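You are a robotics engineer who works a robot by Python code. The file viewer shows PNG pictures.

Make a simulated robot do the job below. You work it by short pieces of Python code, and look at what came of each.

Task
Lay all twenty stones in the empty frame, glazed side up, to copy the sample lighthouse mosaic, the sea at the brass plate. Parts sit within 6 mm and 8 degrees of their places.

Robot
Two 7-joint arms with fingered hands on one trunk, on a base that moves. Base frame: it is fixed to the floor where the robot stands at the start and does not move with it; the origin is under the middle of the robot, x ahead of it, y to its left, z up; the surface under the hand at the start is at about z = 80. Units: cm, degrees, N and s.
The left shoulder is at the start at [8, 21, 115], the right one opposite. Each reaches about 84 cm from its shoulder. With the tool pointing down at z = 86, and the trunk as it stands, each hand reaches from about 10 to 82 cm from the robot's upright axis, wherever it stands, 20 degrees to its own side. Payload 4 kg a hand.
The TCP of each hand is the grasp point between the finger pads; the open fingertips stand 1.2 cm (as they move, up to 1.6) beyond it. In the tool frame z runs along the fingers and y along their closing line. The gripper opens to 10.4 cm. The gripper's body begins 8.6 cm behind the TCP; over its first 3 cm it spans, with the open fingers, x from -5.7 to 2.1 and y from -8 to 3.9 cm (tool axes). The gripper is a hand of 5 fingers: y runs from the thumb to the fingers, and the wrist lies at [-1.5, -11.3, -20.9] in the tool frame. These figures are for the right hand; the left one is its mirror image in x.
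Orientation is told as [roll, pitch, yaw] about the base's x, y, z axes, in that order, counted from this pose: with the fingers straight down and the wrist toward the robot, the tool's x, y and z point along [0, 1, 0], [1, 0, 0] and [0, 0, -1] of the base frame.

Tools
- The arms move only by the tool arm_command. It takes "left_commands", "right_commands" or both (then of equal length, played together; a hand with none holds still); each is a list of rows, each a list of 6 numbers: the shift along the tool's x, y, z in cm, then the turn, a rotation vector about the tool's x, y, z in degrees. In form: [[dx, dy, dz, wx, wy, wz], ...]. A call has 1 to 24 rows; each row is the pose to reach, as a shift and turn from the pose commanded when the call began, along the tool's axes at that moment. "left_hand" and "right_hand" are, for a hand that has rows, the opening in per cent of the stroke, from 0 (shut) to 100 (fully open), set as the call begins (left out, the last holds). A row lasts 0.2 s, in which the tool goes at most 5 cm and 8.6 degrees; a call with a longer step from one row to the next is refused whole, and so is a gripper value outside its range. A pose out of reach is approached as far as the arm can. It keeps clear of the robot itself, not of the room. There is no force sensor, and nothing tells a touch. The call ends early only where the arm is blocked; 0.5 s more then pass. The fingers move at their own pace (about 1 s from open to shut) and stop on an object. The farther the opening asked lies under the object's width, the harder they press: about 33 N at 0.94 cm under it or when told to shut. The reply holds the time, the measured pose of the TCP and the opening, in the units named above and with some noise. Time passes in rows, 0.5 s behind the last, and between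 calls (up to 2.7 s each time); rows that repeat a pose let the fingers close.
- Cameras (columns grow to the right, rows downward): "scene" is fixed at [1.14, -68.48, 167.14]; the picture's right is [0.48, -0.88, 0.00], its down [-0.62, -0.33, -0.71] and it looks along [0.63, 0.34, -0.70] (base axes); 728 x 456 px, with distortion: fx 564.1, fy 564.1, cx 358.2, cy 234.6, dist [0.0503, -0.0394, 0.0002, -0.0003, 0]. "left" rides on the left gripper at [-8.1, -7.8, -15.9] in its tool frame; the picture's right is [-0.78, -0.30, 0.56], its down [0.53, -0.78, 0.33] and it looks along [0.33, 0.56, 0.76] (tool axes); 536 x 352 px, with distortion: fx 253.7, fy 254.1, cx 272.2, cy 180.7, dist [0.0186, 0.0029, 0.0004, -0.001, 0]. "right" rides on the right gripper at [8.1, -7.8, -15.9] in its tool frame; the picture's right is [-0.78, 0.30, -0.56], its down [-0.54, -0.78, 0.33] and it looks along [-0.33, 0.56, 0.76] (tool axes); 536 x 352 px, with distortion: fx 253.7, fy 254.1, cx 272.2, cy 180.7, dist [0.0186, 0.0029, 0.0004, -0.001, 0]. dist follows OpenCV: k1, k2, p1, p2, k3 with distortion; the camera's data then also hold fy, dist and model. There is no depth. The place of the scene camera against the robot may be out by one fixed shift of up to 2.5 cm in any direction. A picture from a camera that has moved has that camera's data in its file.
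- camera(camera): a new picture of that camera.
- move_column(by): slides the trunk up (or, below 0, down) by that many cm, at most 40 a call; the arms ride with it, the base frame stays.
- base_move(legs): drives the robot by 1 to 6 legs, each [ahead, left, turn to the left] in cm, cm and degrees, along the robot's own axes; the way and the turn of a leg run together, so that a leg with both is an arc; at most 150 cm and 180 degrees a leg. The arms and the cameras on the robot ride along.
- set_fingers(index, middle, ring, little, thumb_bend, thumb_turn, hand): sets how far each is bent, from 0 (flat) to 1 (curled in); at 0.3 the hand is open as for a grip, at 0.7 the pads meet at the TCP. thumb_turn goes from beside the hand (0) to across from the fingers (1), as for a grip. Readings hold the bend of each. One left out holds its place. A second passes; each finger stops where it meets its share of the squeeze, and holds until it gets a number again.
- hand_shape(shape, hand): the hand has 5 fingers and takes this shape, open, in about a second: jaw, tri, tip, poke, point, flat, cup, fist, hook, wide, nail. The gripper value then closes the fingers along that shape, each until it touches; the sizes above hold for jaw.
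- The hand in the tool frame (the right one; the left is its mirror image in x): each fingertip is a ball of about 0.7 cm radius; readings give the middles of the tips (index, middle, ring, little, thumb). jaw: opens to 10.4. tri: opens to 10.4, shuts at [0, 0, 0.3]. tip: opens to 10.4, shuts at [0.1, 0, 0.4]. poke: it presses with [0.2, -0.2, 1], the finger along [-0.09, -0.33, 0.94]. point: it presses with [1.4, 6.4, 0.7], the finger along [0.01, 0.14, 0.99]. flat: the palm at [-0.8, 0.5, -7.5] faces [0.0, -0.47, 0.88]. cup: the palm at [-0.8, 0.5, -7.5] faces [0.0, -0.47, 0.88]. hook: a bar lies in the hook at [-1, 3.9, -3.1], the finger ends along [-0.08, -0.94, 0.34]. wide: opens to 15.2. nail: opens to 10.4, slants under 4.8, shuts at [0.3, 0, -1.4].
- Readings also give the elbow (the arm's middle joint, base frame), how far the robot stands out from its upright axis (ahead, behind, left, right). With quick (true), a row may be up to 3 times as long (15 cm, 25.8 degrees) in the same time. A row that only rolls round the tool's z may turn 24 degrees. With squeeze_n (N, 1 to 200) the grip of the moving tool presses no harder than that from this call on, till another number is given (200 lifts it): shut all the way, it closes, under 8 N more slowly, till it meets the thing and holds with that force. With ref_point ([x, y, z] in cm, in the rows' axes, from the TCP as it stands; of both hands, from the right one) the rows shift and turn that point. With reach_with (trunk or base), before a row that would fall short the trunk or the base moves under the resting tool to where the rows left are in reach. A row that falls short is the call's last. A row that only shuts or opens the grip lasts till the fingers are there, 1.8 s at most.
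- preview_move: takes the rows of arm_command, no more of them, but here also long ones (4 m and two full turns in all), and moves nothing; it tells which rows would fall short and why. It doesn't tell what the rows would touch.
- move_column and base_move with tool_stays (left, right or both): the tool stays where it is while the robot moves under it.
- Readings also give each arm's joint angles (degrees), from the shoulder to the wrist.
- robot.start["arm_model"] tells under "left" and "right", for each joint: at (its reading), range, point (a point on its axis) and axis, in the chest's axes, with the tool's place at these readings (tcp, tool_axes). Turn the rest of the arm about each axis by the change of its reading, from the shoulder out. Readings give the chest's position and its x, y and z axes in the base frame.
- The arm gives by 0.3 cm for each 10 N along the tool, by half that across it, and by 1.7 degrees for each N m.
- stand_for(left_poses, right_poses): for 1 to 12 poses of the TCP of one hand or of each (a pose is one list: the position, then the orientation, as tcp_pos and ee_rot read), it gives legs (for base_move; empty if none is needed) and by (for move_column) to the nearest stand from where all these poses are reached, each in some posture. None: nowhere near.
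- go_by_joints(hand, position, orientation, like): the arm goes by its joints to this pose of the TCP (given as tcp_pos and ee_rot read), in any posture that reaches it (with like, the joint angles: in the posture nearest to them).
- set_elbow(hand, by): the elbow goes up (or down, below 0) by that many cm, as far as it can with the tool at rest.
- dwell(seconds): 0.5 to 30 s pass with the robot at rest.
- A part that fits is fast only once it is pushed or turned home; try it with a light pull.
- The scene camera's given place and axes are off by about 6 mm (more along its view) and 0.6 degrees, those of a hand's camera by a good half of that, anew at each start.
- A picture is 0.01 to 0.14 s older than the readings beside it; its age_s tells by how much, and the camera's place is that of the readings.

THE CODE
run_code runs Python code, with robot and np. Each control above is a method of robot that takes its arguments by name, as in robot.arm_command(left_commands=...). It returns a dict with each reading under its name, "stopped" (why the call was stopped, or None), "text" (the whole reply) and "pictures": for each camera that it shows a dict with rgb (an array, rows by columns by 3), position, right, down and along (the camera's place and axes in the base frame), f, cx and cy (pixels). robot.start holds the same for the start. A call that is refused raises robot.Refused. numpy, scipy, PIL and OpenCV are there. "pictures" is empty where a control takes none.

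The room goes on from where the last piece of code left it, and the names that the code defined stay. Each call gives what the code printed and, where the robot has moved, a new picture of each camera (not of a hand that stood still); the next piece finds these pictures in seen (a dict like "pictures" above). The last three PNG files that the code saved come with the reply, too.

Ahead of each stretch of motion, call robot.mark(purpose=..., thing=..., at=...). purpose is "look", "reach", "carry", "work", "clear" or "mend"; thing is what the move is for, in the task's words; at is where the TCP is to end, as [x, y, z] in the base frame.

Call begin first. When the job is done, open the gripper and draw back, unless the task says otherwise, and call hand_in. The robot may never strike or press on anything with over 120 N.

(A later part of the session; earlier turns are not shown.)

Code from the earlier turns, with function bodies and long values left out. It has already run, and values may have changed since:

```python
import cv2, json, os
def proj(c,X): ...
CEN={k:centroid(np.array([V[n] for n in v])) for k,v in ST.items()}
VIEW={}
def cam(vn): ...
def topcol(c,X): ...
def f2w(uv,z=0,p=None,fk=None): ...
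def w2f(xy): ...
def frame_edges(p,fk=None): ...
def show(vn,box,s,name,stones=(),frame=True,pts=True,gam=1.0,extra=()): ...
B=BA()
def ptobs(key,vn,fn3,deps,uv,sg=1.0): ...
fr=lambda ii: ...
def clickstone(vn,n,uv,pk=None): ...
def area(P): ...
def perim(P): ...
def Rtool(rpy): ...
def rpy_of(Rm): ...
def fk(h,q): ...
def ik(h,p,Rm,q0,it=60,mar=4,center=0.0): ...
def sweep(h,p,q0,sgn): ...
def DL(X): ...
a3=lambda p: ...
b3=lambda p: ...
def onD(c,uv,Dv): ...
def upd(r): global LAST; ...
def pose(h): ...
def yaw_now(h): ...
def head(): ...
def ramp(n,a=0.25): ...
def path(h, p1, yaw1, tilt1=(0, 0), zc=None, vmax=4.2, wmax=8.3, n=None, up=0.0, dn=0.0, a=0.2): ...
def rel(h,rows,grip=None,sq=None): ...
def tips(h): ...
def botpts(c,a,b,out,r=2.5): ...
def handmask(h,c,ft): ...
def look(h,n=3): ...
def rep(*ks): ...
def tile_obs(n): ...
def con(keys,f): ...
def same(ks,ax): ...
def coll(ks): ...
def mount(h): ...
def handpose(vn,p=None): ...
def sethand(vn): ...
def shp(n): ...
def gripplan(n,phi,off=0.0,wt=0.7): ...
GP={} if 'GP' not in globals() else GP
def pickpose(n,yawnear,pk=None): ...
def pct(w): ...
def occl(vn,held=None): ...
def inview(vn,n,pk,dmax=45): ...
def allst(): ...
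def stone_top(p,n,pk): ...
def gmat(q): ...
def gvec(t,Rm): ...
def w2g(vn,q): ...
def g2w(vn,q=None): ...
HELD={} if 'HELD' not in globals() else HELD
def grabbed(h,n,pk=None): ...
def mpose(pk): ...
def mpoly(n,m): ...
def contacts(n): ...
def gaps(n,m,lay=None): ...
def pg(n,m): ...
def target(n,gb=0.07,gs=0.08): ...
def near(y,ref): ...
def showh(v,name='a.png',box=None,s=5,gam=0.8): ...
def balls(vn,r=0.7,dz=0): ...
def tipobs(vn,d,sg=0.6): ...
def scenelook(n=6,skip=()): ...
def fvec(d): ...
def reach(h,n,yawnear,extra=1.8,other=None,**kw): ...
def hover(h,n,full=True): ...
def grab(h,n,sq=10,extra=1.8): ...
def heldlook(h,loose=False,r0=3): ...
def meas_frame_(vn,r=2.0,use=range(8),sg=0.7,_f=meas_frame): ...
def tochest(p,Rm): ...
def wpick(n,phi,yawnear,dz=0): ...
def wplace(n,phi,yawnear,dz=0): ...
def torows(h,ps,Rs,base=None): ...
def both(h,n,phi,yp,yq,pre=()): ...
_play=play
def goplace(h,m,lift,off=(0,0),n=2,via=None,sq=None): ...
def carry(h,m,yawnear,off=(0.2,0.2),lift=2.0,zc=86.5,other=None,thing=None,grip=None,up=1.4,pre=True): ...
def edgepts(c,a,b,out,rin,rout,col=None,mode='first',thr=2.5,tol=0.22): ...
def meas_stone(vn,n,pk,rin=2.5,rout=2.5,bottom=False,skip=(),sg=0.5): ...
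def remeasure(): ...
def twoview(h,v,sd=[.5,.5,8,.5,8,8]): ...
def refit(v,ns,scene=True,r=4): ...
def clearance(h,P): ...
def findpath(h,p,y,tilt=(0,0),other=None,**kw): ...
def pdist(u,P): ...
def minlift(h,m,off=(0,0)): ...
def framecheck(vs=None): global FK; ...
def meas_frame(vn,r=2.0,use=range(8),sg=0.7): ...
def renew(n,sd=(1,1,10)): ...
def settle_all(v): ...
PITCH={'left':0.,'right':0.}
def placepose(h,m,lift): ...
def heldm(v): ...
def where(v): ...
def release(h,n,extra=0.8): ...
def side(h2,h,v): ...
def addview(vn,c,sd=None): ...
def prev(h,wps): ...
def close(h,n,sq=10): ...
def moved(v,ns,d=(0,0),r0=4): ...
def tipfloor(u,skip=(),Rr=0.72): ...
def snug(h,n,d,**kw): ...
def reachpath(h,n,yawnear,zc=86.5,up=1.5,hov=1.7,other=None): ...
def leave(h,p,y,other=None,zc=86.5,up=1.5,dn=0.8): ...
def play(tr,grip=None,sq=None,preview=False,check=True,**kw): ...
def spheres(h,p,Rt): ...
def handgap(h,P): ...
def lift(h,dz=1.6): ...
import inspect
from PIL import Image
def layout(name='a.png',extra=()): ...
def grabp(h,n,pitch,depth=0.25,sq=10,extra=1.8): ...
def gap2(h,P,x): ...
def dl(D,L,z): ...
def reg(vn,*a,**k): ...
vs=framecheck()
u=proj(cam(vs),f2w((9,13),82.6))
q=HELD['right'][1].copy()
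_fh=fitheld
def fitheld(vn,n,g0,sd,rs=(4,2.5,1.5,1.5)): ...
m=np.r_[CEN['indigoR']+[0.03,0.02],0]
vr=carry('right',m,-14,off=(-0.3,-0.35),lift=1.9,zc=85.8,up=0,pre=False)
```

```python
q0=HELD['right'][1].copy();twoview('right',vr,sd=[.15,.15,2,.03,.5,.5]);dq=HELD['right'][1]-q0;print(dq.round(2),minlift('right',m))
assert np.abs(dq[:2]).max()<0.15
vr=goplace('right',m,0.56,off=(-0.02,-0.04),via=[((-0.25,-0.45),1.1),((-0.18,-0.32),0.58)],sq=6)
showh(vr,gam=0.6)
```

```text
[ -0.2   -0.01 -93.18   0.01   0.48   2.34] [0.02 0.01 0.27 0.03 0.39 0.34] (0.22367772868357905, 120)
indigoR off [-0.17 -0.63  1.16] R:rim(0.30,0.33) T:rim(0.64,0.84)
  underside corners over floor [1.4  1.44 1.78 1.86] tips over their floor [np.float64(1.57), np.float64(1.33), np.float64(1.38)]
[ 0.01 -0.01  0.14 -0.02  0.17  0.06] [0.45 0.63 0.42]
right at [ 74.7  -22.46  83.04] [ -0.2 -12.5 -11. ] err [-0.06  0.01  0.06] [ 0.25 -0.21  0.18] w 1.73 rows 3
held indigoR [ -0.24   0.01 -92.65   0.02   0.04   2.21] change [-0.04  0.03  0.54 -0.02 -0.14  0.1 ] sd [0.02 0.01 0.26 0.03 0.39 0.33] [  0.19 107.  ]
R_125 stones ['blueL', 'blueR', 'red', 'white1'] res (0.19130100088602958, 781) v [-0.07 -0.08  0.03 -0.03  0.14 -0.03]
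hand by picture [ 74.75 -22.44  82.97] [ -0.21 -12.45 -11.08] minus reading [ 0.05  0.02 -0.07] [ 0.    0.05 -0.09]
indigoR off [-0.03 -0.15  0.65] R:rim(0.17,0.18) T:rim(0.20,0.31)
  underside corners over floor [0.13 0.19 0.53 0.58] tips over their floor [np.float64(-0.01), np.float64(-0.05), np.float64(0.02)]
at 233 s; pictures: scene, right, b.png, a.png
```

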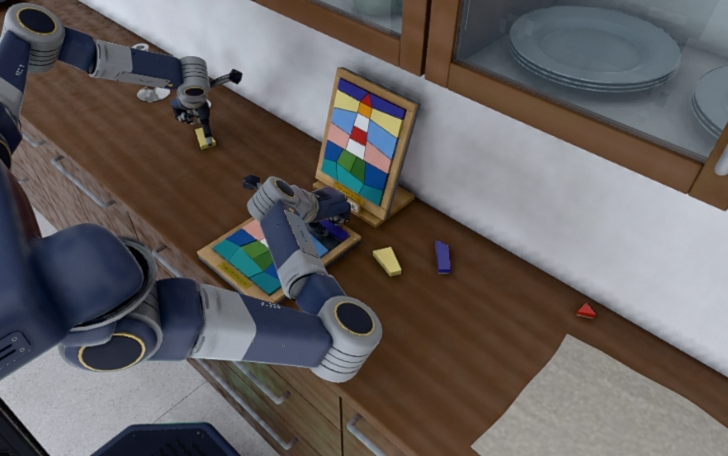

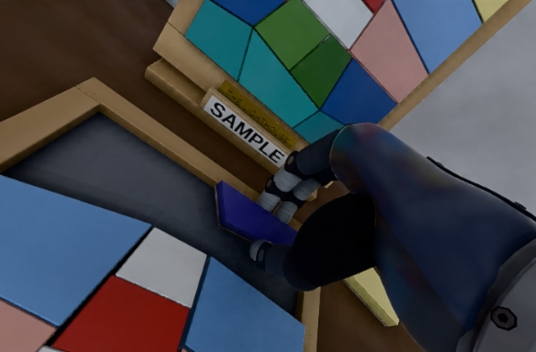

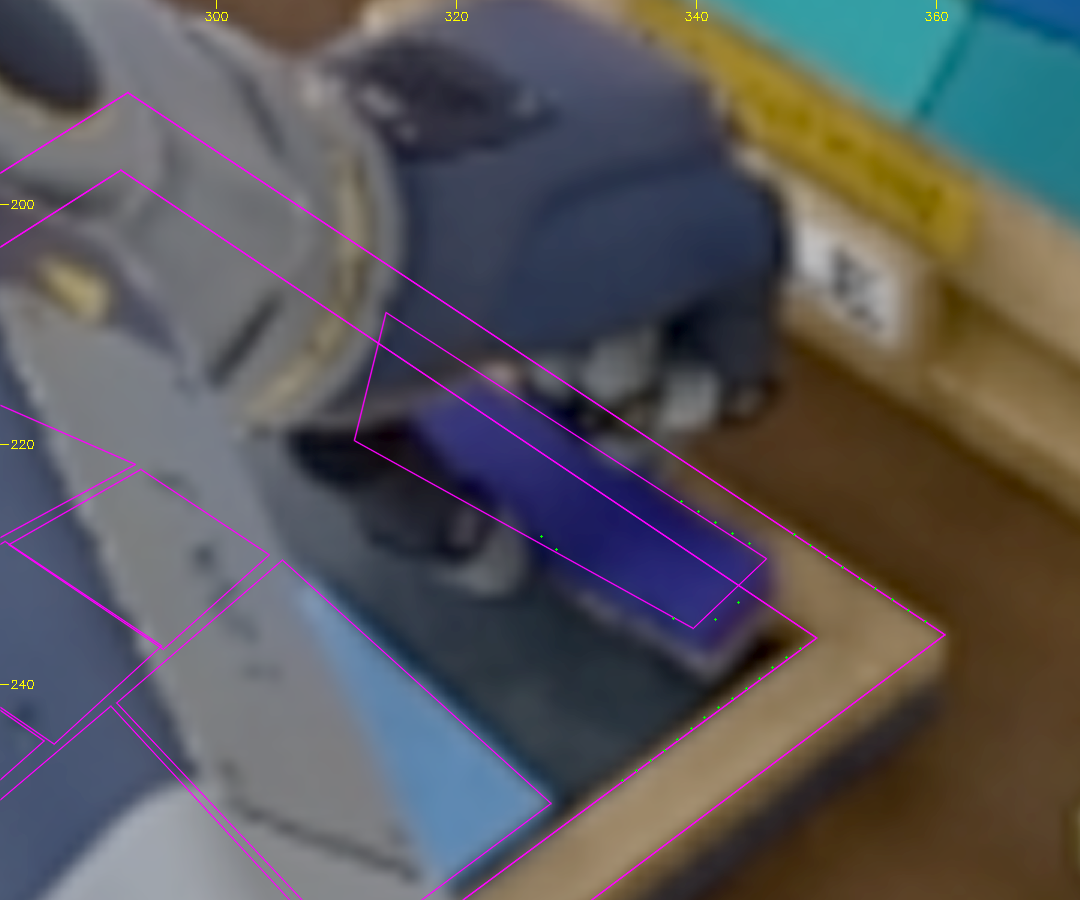

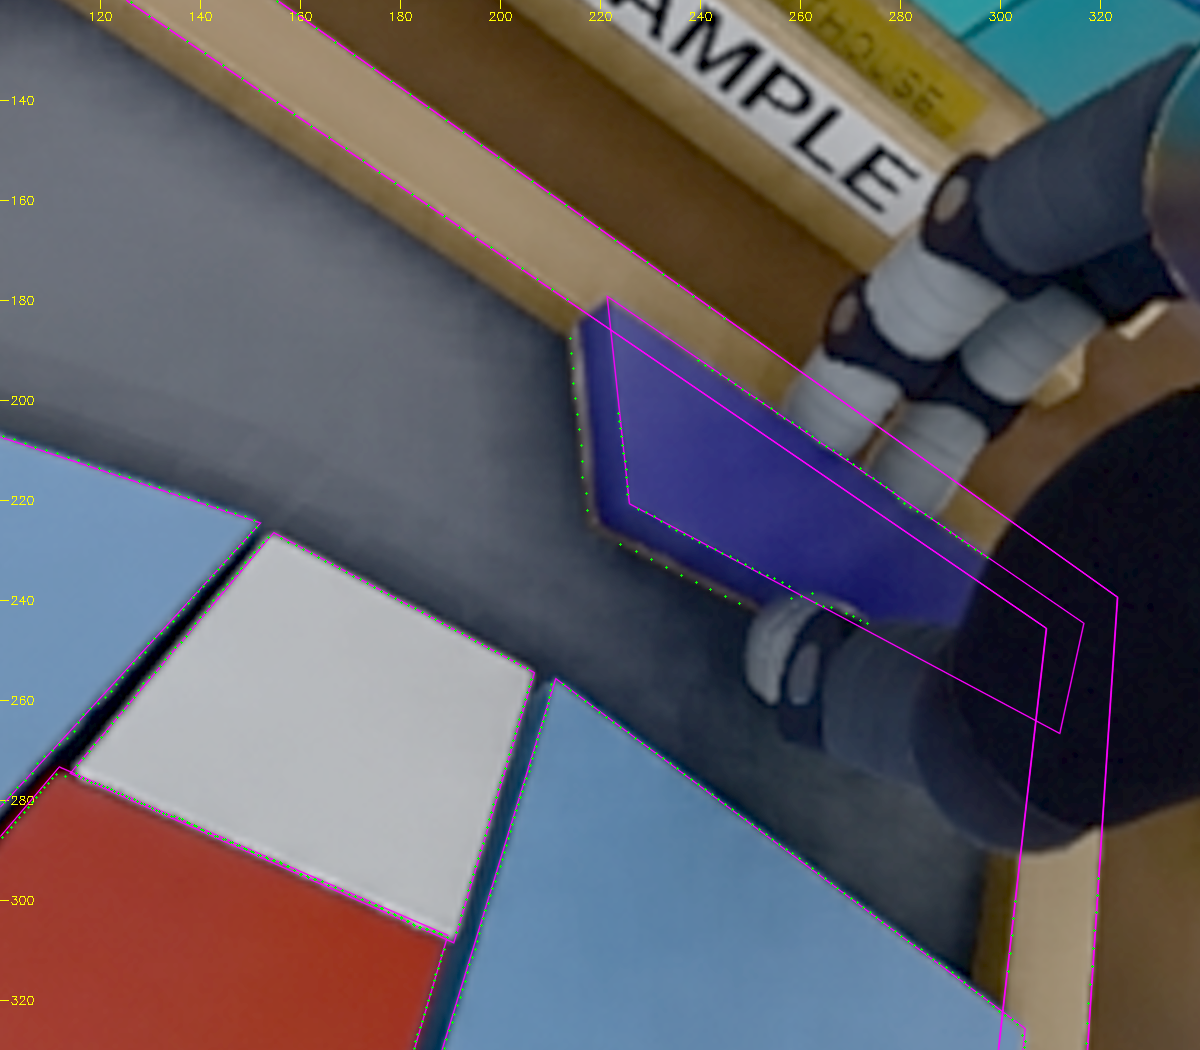

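```python
_ms=meas_stone
def meas_stone(vn,n,pk,ri,ro,*a,**k):
    if n.startswith('indigo') and not vn.startswith('S'):ro=min(ro,2.5);ri=min(ri,2.5)
    return _ms(vn,n,pk,ri,ro,*a,**k)
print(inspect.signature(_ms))
vr=release('right','indigoR',extra=0.5)
showh(vr,gam=0.6)
```

```text
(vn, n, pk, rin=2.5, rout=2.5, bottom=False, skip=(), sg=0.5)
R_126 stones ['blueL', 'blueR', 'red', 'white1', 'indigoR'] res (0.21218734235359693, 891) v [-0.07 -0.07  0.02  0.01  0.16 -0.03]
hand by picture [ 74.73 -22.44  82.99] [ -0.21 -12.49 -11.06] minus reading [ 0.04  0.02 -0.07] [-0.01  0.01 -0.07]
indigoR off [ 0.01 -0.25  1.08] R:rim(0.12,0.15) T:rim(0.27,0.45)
at 234 s; pictures: scene, right, a.png
```

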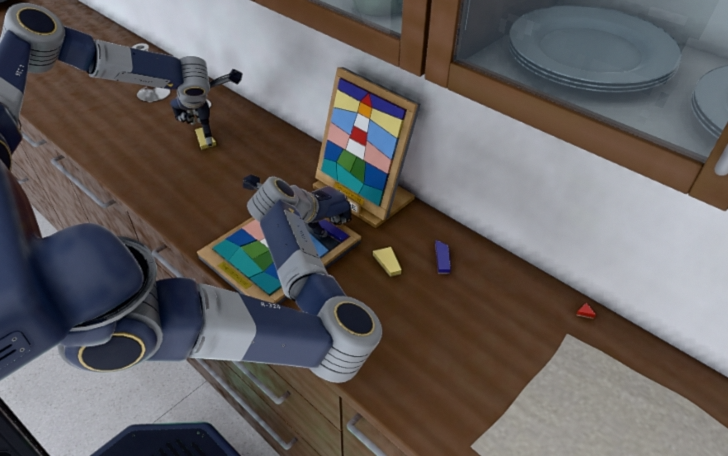

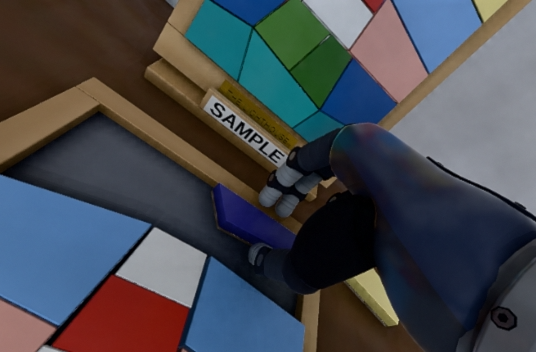

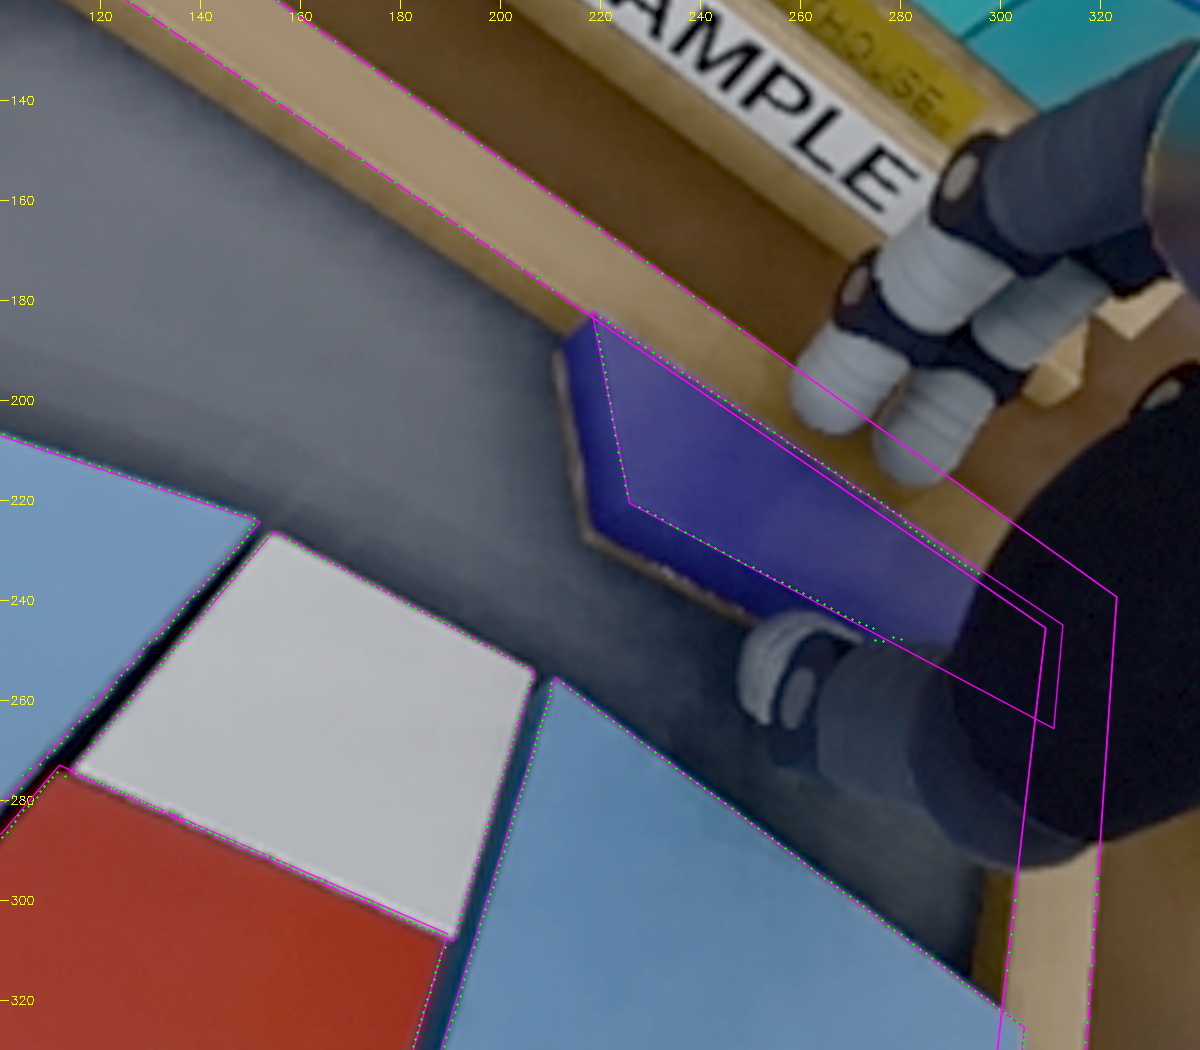

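```python
vr=snug('right','indigoR',(0.0,0.25),fingers=(4,),obst=-0.58,hz=-0.15,extra=0.05)
showh(vr,gam=0.6)
```

```text
free 0.31 pitch -9.8
clearance (np.float64(5.0), 'fingers/sample')
right at [ 75.46 -22.63  83.33] [ -0.3  -9.5 -11. ] err [ 0.09 -0.06  0.18] [-0.23  0.38  0.01] w 2.82 rows 4
R_127 stones ['yellowL', 'blueL', 'red', 'white1', 'indigoR'] res (0.2458366739385861, 776) v [-0.07  0.03 -0.01 -0.03  0.03  0.11]
hand by picture [ 75.42 -22.58  83.19] [ -0.35  -9.54 -11.07] minus reading [-0.04  0.05 -0.14] [-0.05 -0.03 -0.08]
indigoR off [ 0.    0.08 -0.11] R:rim(0.14,0.14) T:rim(0.03,0.02)
at 235 s; pictures: scene, right, a.png
```

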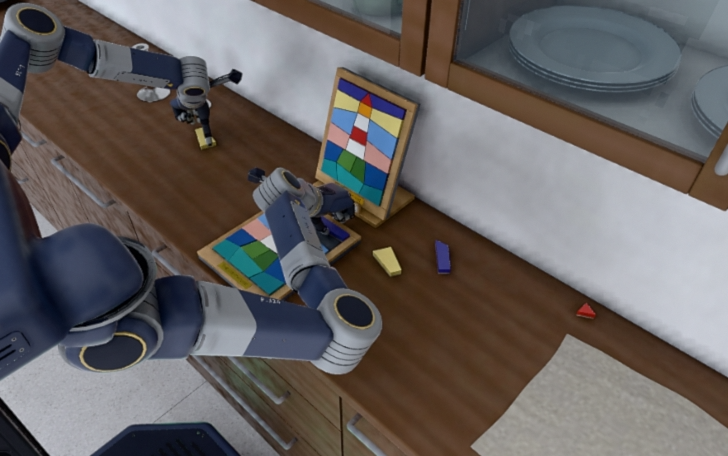

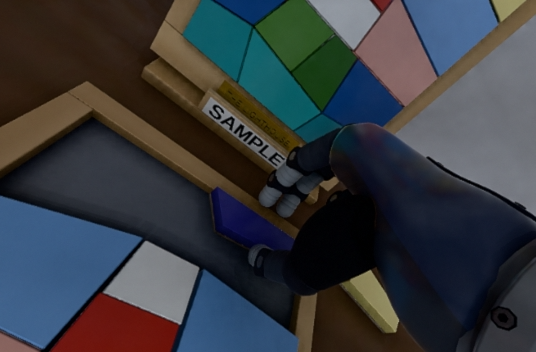

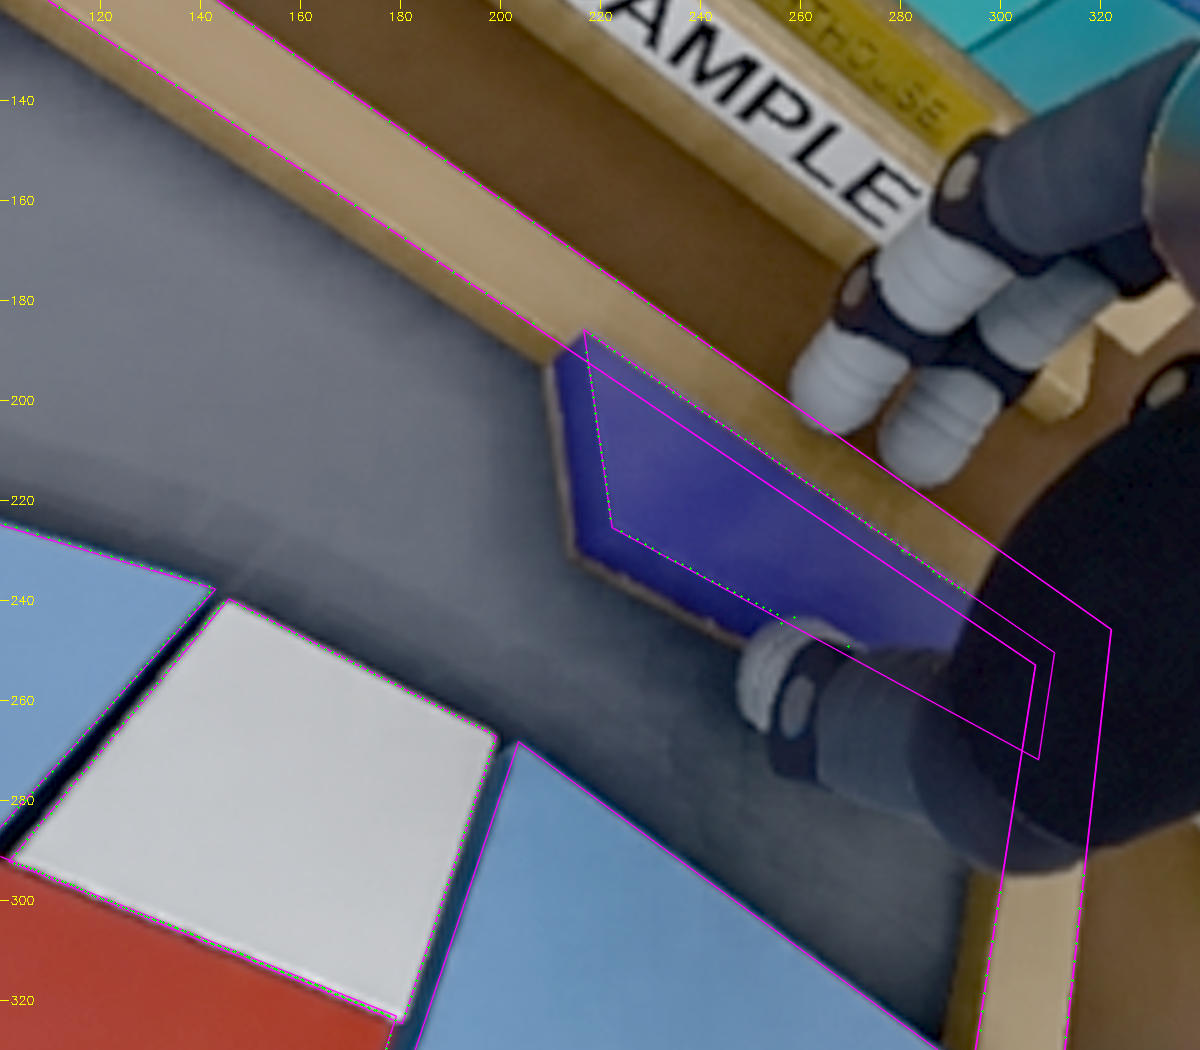

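```python
GP['indigoL']=gripplan('indigoL',270);a=wpick('indigoL',270,-60);print(a,DL(a[:3]))
for dy in(0,4,8):
    x=np.r_[a[:3],0,0,a[3]+dy];Rt=Rtool(x[3:]);c=x[:3]+Rt@[8.1,-7.8,-15.9];print(dy,clearance('right',x[None]),np.round(DL(c),1),c[2].round(1))
try:
    P,p=reachpath('right','indigoL',-60);print(len(P),[clearance('right',x[None]) for x in P])
except Exception as e:print(str(e)[:900])
print([k for k in B.p if not k.startswith(('v_','g_','p_','t_','s_'))])
```

```text
indigoL finger edge spans [-3.7  3. ] thumb edge [-3.8  4.5] width 2.39 phi 268.7
[ 79.79635837 -46.349328    81.45       -63.4674463 ] [[ 20.6 -26.3  81.4]]
0 (np.float64(1.9), 'camera/sample') [[ 21.6 -15.1  97.4]] 97.4
4 (np.float64(2.4), 'camera/sample') [[ 20.8 -15.   97.4]] 97.4
8 (np.float64(2.9), 'camera/sample') [[ 20.  -15.1  97.4]] 97.4
path variant 1 0 clearance (np.float64(2.3), 'camera/sample')
10 [(np.float64(5.5), 'fingers/sample'), (np.float64(5.9), 'fingers/sample'), (np.float64(5.1), 'fingers/sample'), (np.float64(3.7), 'fingers/sample'), (np.float64(4.2), 'fingers/sample'), (np.float64(6.9), 'fingers/sample'), (np.float64(7.0), 'camera/sample'), (np.float64(3.8), 'camera/sample'), (np.float64(2.5), 'camera/sample'), (np.float64(2.3), 'camera/sample')]
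['cam_scene', 'cam_left', 'cam_right', 'bias_scene', 'bias_left', 'bias_right', 'tz', 'fz', 'rz', 'h', 'fd', 'F0', 'sh_tealL', 'sh_tealM', 'sh_tealR', 'sh_dblueL', 'sh_greenL', 'sh_greenR', 'sh_dblueR', 'sh_pinkL', 'sh_white2', 'sh_pinkR', 'sh_red', 'sh_blueL', 'sh_blueR', 'sh_white1', 'sh_yellowL', 'sh_yellowR', 'sh_orange', 'sh_indigoL', 'sh_indigoR', 'sh_roof', 'V_BL', 'V_BR', 'V_TR', 'V_TL', 'V_l5', 'V_l4', 'V_l3', 'V_l2', 'V_l1', 'V_r5', 'V_r4', 'V_r3', 'V_r2', 'V_r1', 'V_ap', 'V_a5', 'V_b5', 'V_a4', 'V_b4', 'V_a3', 'V_b3', 'V_a2', 'V_b2', 'V_pa', 'V_pb', 'V_a1', 'V_b1', 'V_gl', 'V_gm', 'V_gr', 'V_hl', 'V_hm', 'V_hr', 'V_ul', 'V_ur', 'g', 'h_tealL_1', 'x_tmp', 'Ftmp', 'gb_left', 'gb_right', 'gb_scene', 'tmp']
at 235 s; pictures: scene
```

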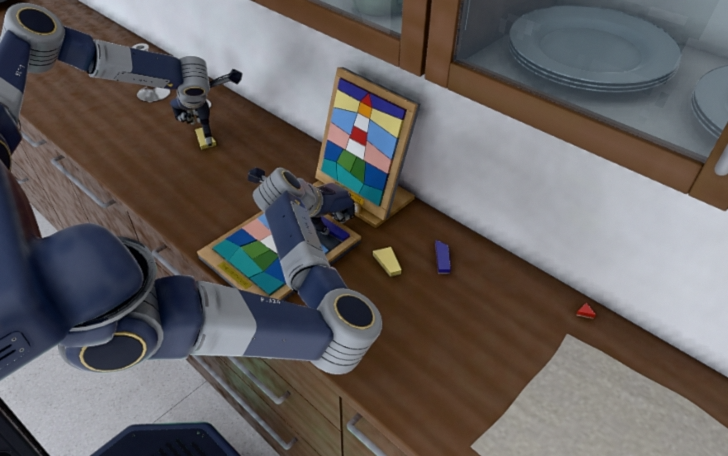

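```python
vs=look('scene',2);im=VIEW[vs]['rgb'].astype(np.uint8).copy();s=4;x0,y0=290,50
im=cv2.resize(im[y0:y0+200,x0:x0+170],None,fx=s,fy=s,interpolation=cv2.INTER_CUBIC)
Q=np.array([dl(19.9,11.7,81.7),dl(19.9,-10.3,81.7),dl(19.9+.32*26,-10.3,107.7),dl(19.9+.32*26,11.7,107.7)])
u=np.array([proj(cam(vs),X) for X in Q]);cv2.polylines(im,[np.int32((u-[x0,y0]+.5)*s)],True,(255,0,255),1);Image.fromarray(im).save('a.png')
vv='R_104';im=cv2.resize(VIEW[vv]['rgb'].astype(np.uint8),None,fx=2,fy=2,interpolation=cv2.INTER_CUBIC)
for a_,b_ in[(0,1),(1,2)]:
    u=np.array([proj(cam(vv),Q[a_]+(Q[b_]-Q[a_])*t) for t in np.linspace(0,1,20)]);u=u[np.abs(u).max(1)<2000];cv2.polylines(im,[np.int32((u+.5)*2)],False,(255,0,255),1)
Image.fromarray(im).save('b.png')
```

```text
at 235 s; pictures: a.png, b.png
```

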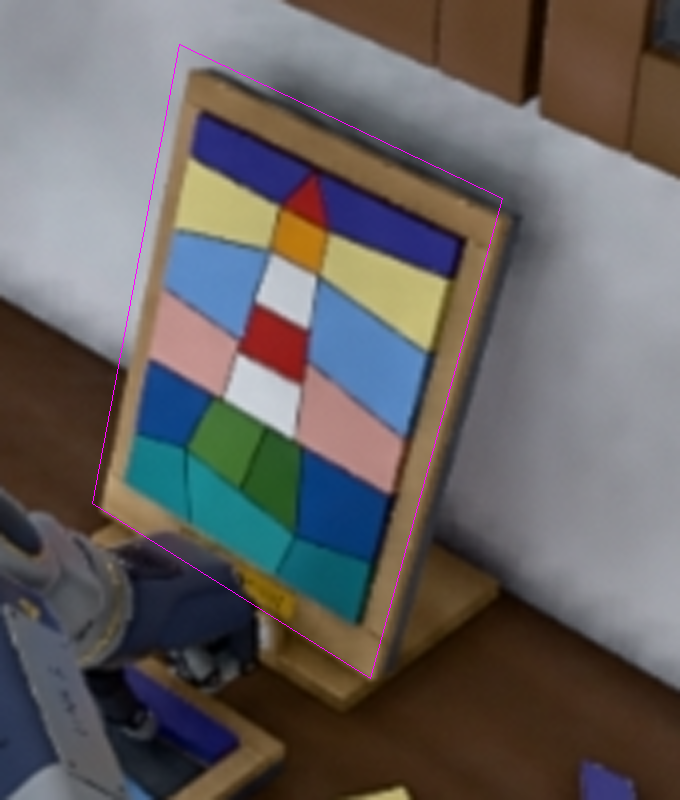

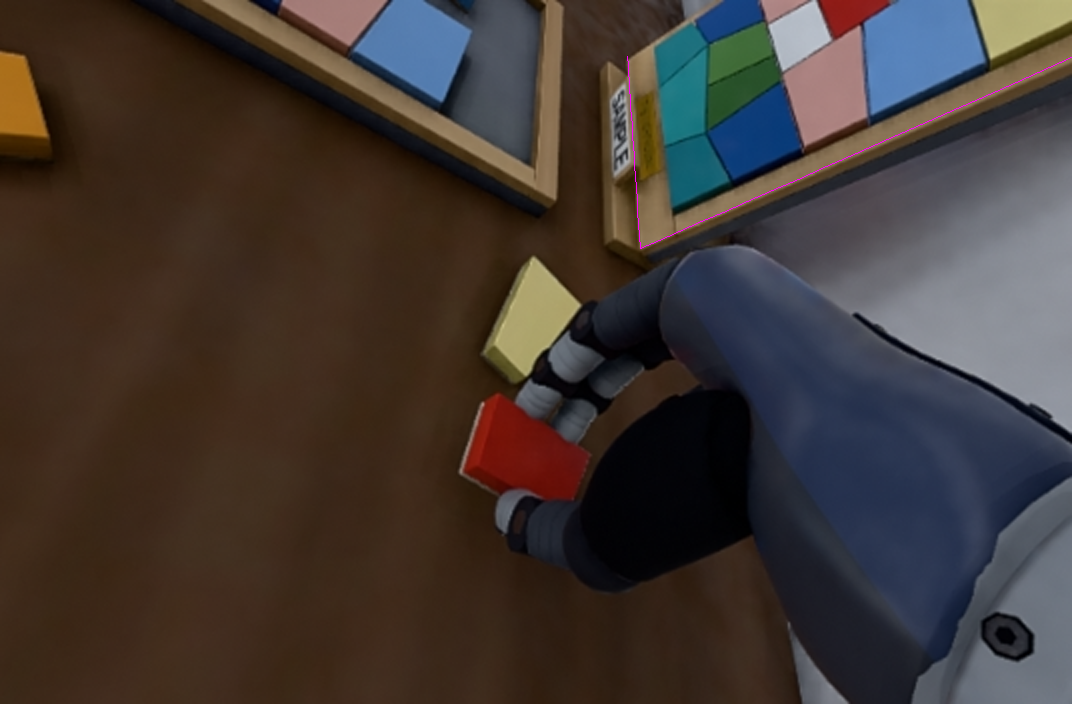

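```python
vr=reach('right','indigoL',-60)
showh(vr,gam=0.6)
```

```text
path variant 1 0 clearance (np.float64(2.3), 'camera/sample')
right at [ 80.05 -46.45  83.24] [  0.2  -0.1 -63.3] err [ 0.25 -0.1   0.08] [ 0.   -0.22  0.17] w 4.19 rows 10
R_129 stones ['indigoL', 'roof'] res (0.2044846740542959, 126) v [-0.01 -0.06 -0.01  0.01  0.02  0.05]
full (0.14485508021469107, 66547)
hand by picture [ 79.99 -46.45  83.16] [  0.06  -0.09 -63.33] minus reading [-0.06  0.   -0.08] [-0.05  0.13 -0.03]
to go [-0.21  0.09 -1.7 ] -0.2
at 238 s; pictures: scene, right, a.png
```

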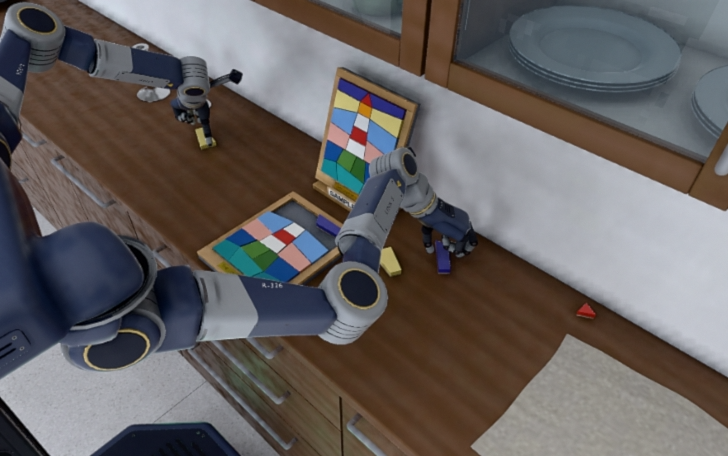

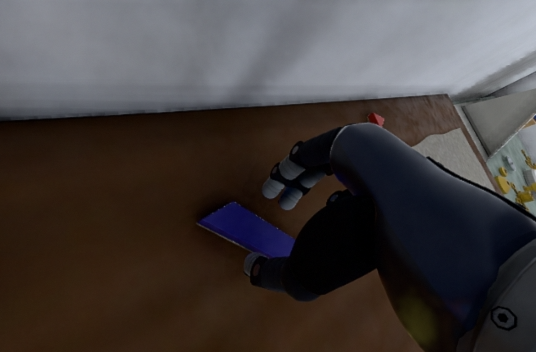

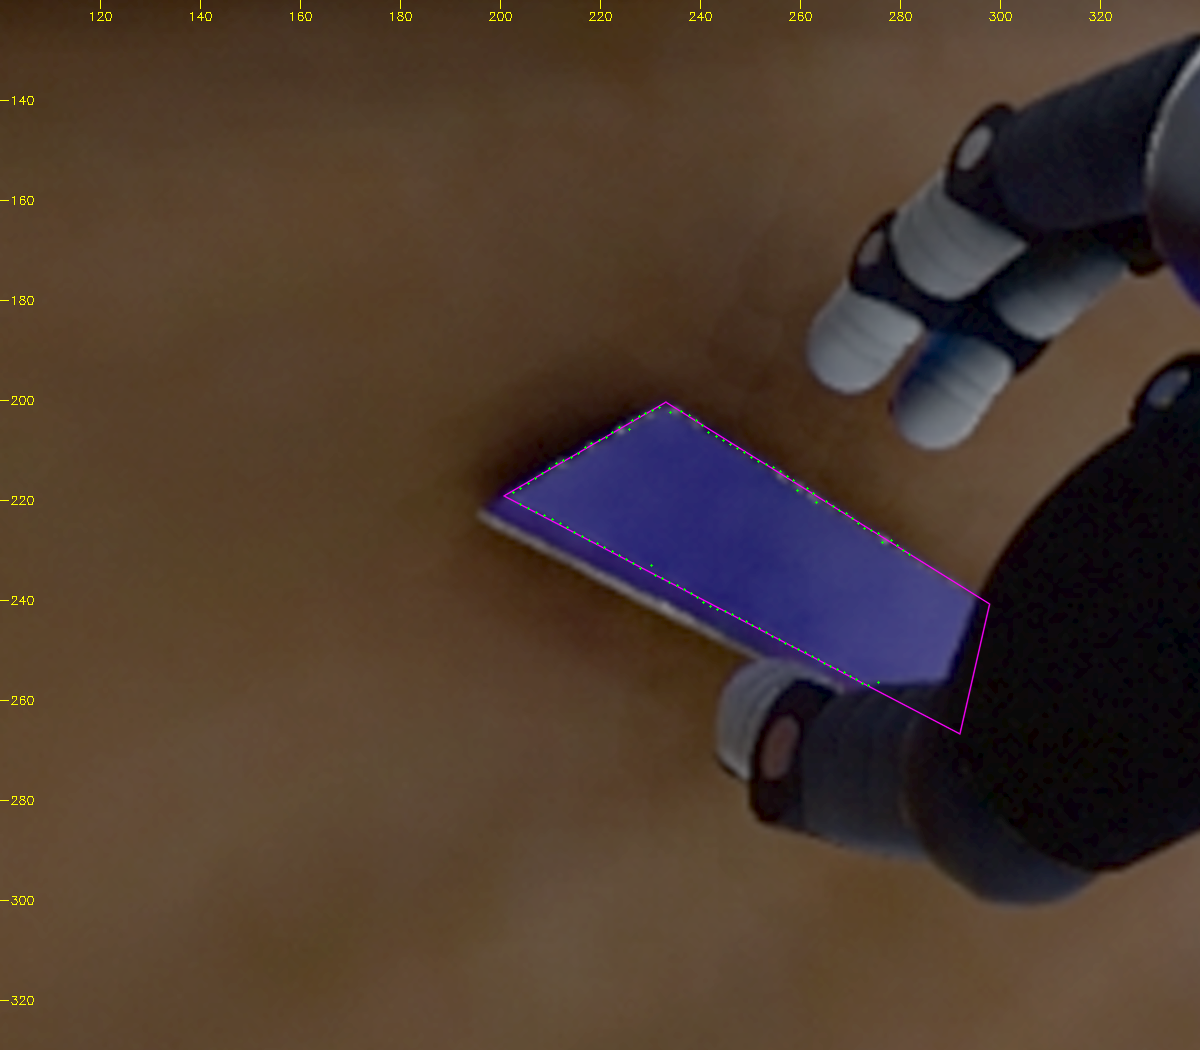

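```python
b=wplace('indigoL',270,166)
for pt in(18,20,22):
  for dv in(-0.5,0.4):
    bb=b[:3].copy();bb[:2]+=fvec((0,dv));bb[2]=83.0
    try:
        P=findpath('right',bb+[0,0,1.3],b[3]+3,(0,pt),zc=86,up=0,dn=0.8,vmax=3.6,a=0.25)
        R_=Rtool([0,pt,b[3]+3]);print(pt,dv,len(P),[clearance('right',x[None])[0] for x in P[::3]]);prev('right',[np.r_[dl(8,-14,86),60,8],np.r_[bb,b[3]+3,pt]])
    except Exception as e:print(pt,dv,str(e)[:500])
```

```text
path variant 1 -5 clearance (np.float64(2.5), 'camera/sample')
18 -0.5 35 [np.float64(2.5), np.float64(4.9), np.float64(7.9), np.float64(6.4), np.float64(3.8), np.float64(6.2), np.float64(7.6), np.float64(8.6), np.float64(7.9), np.float64(7.4), np.float64(7.5), np.float64(7.6)]
rows->wp [0, 0, 1, 1] right hand would fall short: row 4 (row 4: joint 4 at its end (1 is at the shoulder); short by 0.5 cm and 2.0 degrees; the last pose is in reach with the trunk moved by -5.0 cm; with reach_with the robot looks for a place from which the rows are in reach)
18 0.4 (1, 0, (np.float64(-0.3), 'fingers/sample'))
(1.6, 0, (np.float64(-0.8), 'fingers/sample'))
(0.6, 0, (np.float64(0.8), 'fingers/sample'))
(1, 4, (np.float64(-1.9), 'fingers/sample'))
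(1, -5, 35, 'right hand would fall short: row 22, 23, 24 (row 22: joint 4 at its end (1 is at the shoulder); short by 0.5 cm and 2.0 degrees; no clear posture reaches the last pose fr')
(1.6, 4, (np.float64(-1.9), 'fingers/sample'))
(0.6, 4, (np.float64(-2.2), 'wrist/sample'))
(1.6, -5, 36, 'right hand would fall sh
path variant 1 -5 clearance (np.float64(2.5), 'camera/sample')
20 -0.5 35 [np.float64(2.5), np.float64(4.8), np.float64(7.9), np.float64(6.4), np.float64(3.8), np.float64(6.2), np.float64(7.6), np.float64(8.7), np.float64(8.3), np.float64(8.0), np.float64(8.1), np.float64(7.8)]
rows->wp [0, 0, 1, 1] every row is in reach
path variant 1 -5 clearance (np.float64(2.5), 'camera/sample')
20 0.4 35 [np.float64(2.5), np.float64(4.8), np.float64(7.8), np.float64(6.4), np.float64(3.5), np.float64(5.8), np.float64(7.1), np.float64(8.1), np.float64(7.7), np.float64(7.3), np.float64(7.3), np.float64(7.0)]
rows->wp [0, 0, 1, 1] right hand would fall short: row 4 (row 4: joint 4 at its end (1 is at the shoulder); short by 0.6 cm and 3.0 degrees; the last pose is in reach with the trunk moved by -5.0 cm; with reach_with the robot looks for a place from which the rows are in reach)
path variant 1 -5 clearance (np.float64(2.5), 'camera/sample')
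22 -0.5 35 [np.float64(2.5), np.float64(4.8), np.float64(7.9), np.float64(6.4), np.float64(3.7), np.float64(6.1), np.float64(7.6), np.float64(8.7), np.float64(8.7), np.float64(8.7), np.float64(8.3), np.float64(8.0)]
rows->wp [0, 0, 1, 1] every row is in reach
path variant 1 -5 clearance (np.float64(2.5), 'camera/sample')
22 0.4 35 [np.float64(2.5), np.float64(4.8), np.float64(7.8), np.float64(6.3), np.float64(3.5), np.float64(5.7), np.float64(7.1), np.float64(8.1), np.float64(8.1), np.float64(7.9), np.float64(7.5), np.float64(7.2)]
rows->wp [0, 0, 1, 1] every row is in reach
at 238 s; pictures: scene
```

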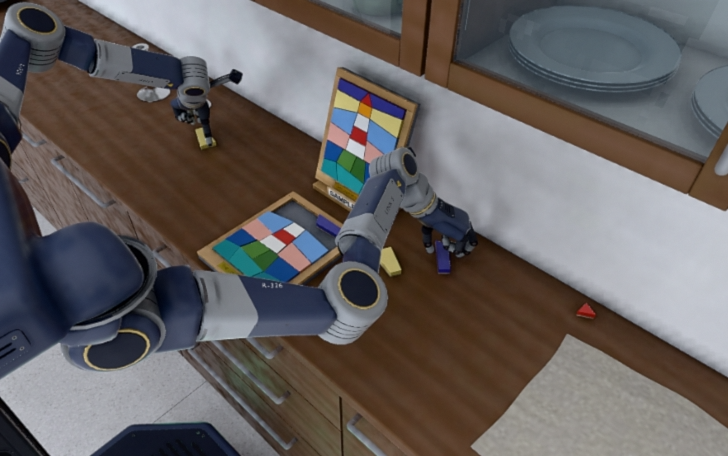

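```python
vr=grabp('right','indigoL',0,0.29)
vr=lift('right')
showh(vr,gam=0.6)
```

```text
planned depths [0.37 0.21] [ 79.78 -46.35  81.47]
right at [ 79.76 -46.39  81.38] [  0.2  -0.2 -63.2] err [-0.09 -0.   -0.09] [-0.09 -0.27  0.3 ] w 4.19 rows 2
open tips under top [0.4  0.42 0.31]
width 1.83 of 2.39 [[0.97, 1.6, 0.3], [-0.84, 1.65, 0.42], [0.06, -1.8, 0.26]]
R_130 stones ['roof'] res (0.06317785273735792, 18) v [-0.01  0.01  0.01 -0.02 -0.02 -0.  ]
held indigoL [-0.11  1.72 90.88  0.01 -0.03  0.13] change [ 0.    1.71 -0.21 -0.    0.01  0.03] sd [0.01 0.04 0.24 0.02 0.2  0.18] [ 0.29 89.  ]
hand by picture [ 79.82 -46.43  81.4 ] [  0.05  -0.09 -63.26] minus reading [ 0.06 -0.05  0.01] [ 0.03  0.19 -0.06]
tip centres under top [0.31 0.43 0.27]
width 1.84 [[0.97, 1.6, 0.3], [-0.84, 1.65, 0.42], [0.06, -1.8, 0.26]]
held indigoL [-0.14  1.48 90.96  0.02 -0.11  0.71] change [-0.04 -0.24  0.07  0.01 -0.07  0.58] sd [0.01 0.04 0.32 0.03 0.48 0.38] [ 0.43 94.  ]
R_131 stones ['roof'] res (0.05588618090910191, 20) v [ 0.    0.01  0.   -0.01  0.    0.01]
hand by picture [ 79.78 -46.34  82.98] [  0.    -0.11 -63.24] minus reading [ 0.04  0.12 -0.07] [-0.1   0.17 -0.04]
at 241 s; pictures: scene, right, a.png
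```

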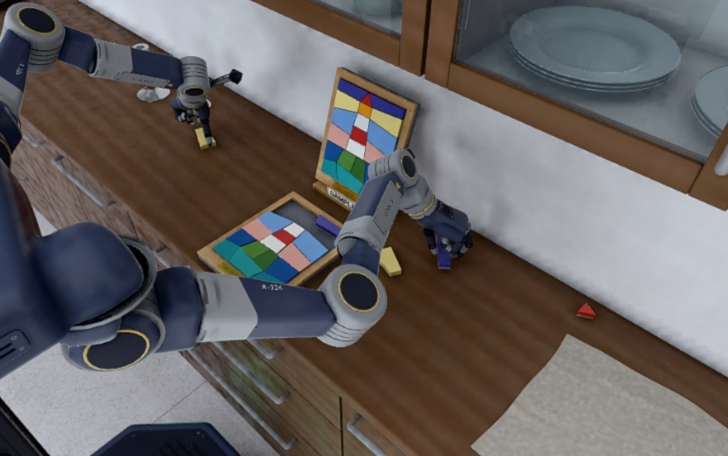

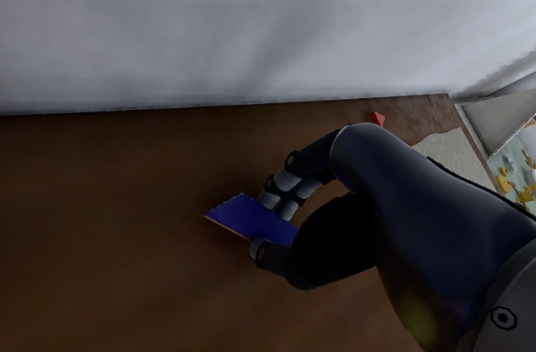

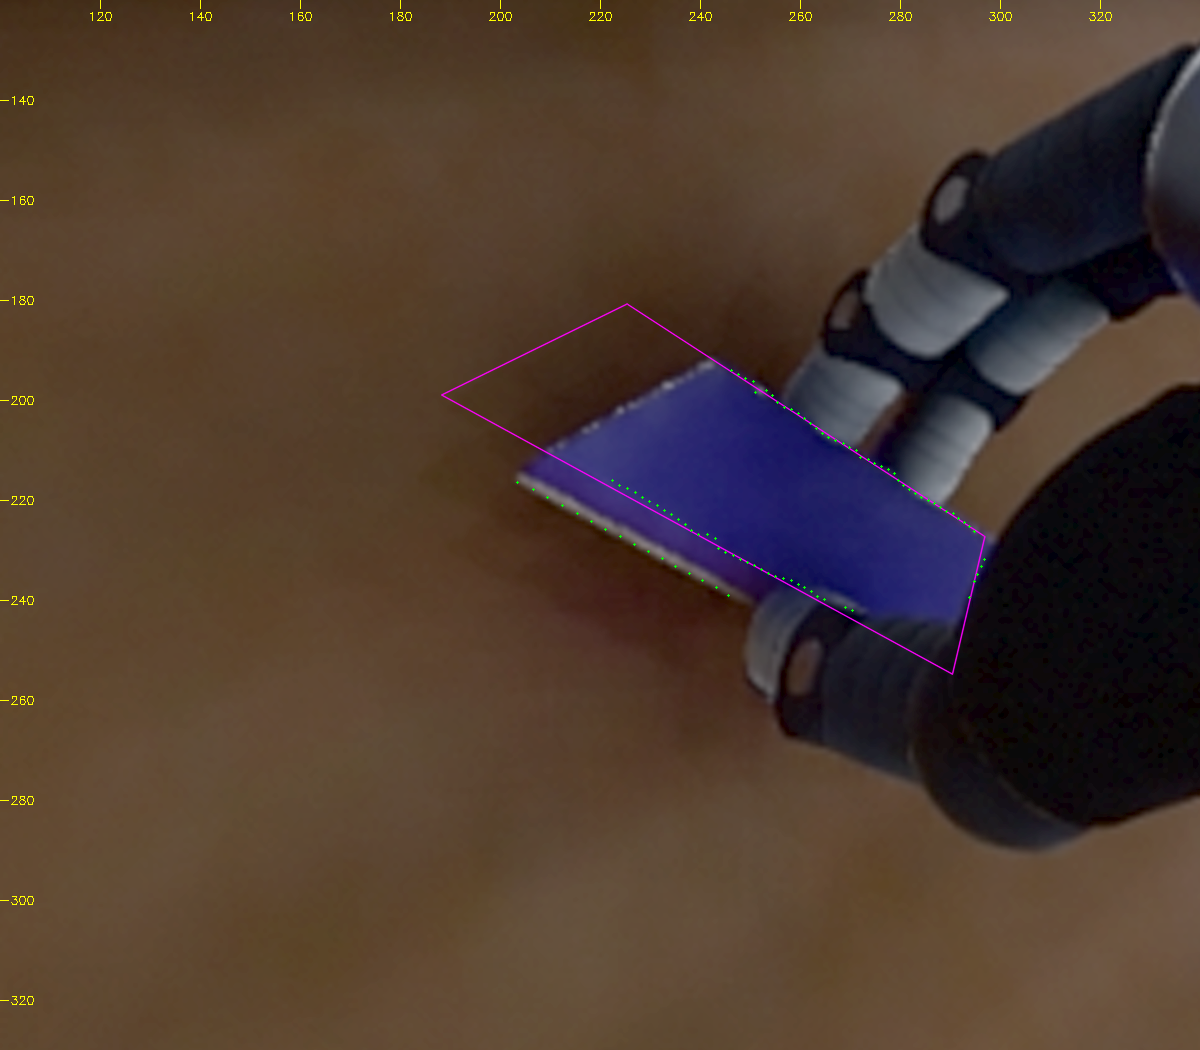

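```python
def meas_stone(vn,n,pk,ri=2.5,ro=2.5,*a,**k):
    if n.startswith('indigo') and not vn.startswith('S'):
        ro=min(ro,2.5);ri=min(ri,2.5)
        if n=='indigoL' and pk.startswith('g_'):k['skip']=(3,)
    return _ms(vn,n,pk,ri,ro,*a,**k)
print(mpoly('indigoL',np.r_[CEN['indigoL'],0]).round(2))
q=HELD['right'][1].copy();q[1]=0.0;q[4:]=0
vr=look('right');fitheld(vr,'indigoL',q,[.15,.15,2,.03,.5,.5])
showh(vr,box=(190,160,320,280),s=9,gam=0.6)
```

```text
[[ 0.05 19.7 ]
 [ 6.76 19.48]
 [ 8.36 21.97]
 [ 0.05 21.97]]
held indigoL [-0.14  0.09 90.49  0.   -0.03  0.86] change [ 0.    0.09 -0.47 -0.02 -0.03  0.86] sd [0.02 0.14 0.32 0.03 0.49 0.37] [ 0.4 84. ]
at 241 s; pictures: a.png
```

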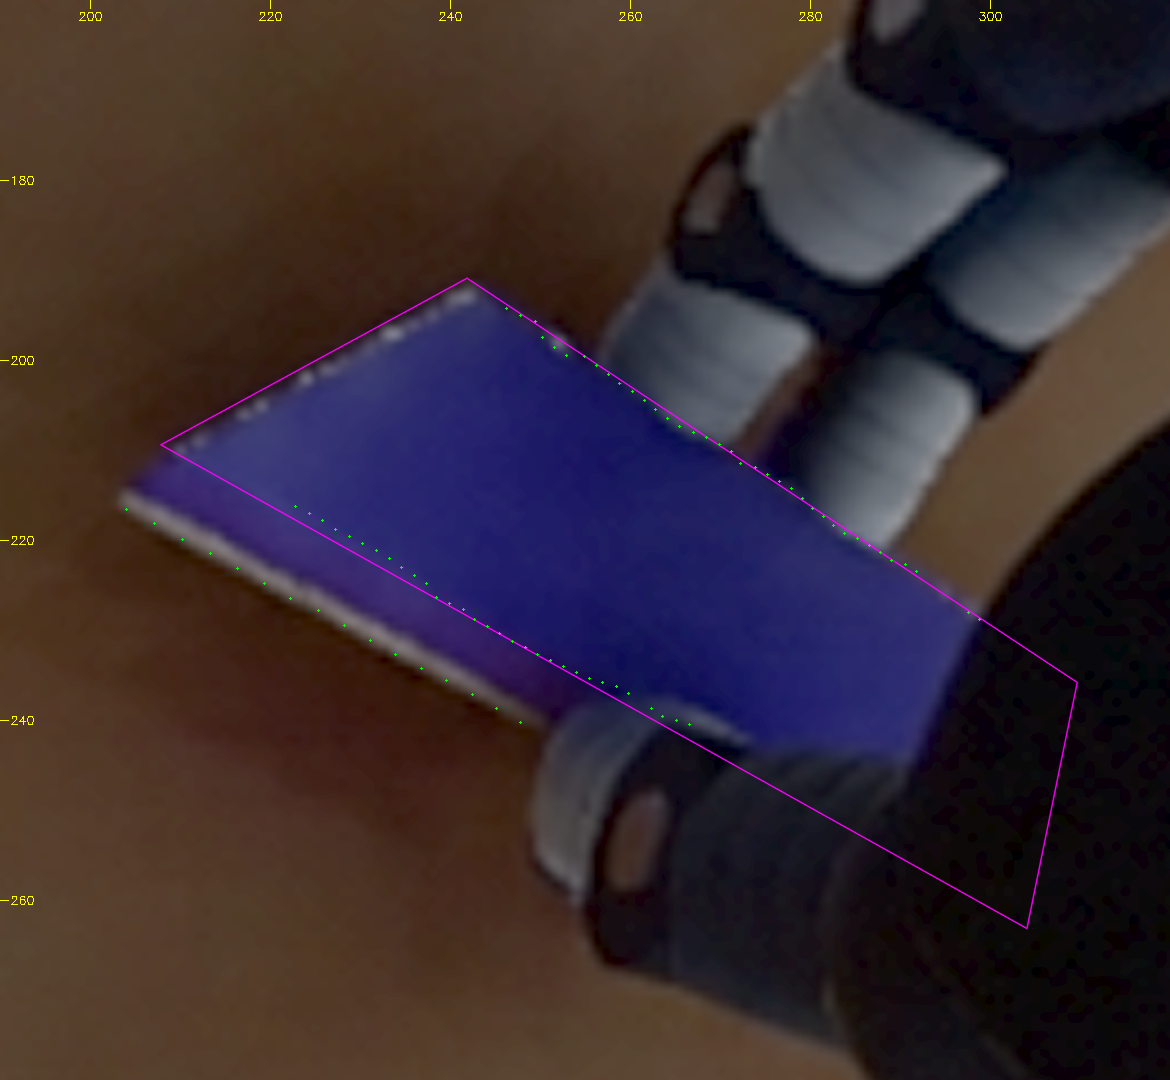

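```python
HELD['right'][1][1]=0.02;HELD['right'][1][4:]=0
m=np.r_[CEN['indigoL']+[0.03,-0.42],0];pg('indigoL',m)
PITCH['right']=22.;print(minlift('right',m))
p,e=placepose('right',m+[0.15,-0.1,0],2.7);P=findpath('right',p,near(e[2],166),e[:2],zc=86.3,up=0,dn=0.8,vmax=3.6,a=0.25);print(len(P),handgap('right',P));print([(np.round(DL(x[:3])[0],1).tolist(),round(x[5])) for x in P[::3]])
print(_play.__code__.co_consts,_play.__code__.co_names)
```

```text
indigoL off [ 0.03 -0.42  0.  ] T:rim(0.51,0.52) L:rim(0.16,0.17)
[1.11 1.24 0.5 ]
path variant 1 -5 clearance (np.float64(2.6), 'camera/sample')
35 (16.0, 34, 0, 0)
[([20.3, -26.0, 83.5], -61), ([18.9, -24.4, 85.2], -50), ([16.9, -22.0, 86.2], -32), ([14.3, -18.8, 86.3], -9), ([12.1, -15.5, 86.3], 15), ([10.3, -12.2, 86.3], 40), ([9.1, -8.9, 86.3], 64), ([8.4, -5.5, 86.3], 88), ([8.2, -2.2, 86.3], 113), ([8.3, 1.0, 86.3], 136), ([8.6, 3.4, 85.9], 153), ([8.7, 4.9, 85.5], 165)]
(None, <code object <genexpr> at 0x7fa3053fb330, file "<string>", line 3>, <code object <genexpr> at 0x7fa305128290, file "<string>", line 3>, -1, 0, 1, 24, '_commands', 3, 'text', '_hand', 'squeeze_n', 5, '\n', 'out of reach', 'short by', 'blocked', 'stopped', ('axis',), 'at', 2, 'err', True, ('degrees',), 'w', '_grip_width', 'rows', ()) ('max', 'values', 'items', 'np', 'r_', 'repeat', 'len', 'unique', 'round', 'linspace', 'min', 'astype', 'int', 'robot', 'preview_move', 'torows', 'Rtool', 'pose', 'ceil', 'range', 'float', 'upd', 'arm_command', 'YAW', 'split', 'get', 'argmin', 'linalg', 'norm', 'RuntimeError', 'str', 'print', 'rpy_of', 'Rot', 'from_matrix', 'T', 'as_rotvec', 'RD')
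at 241 s; pictures: scene
```

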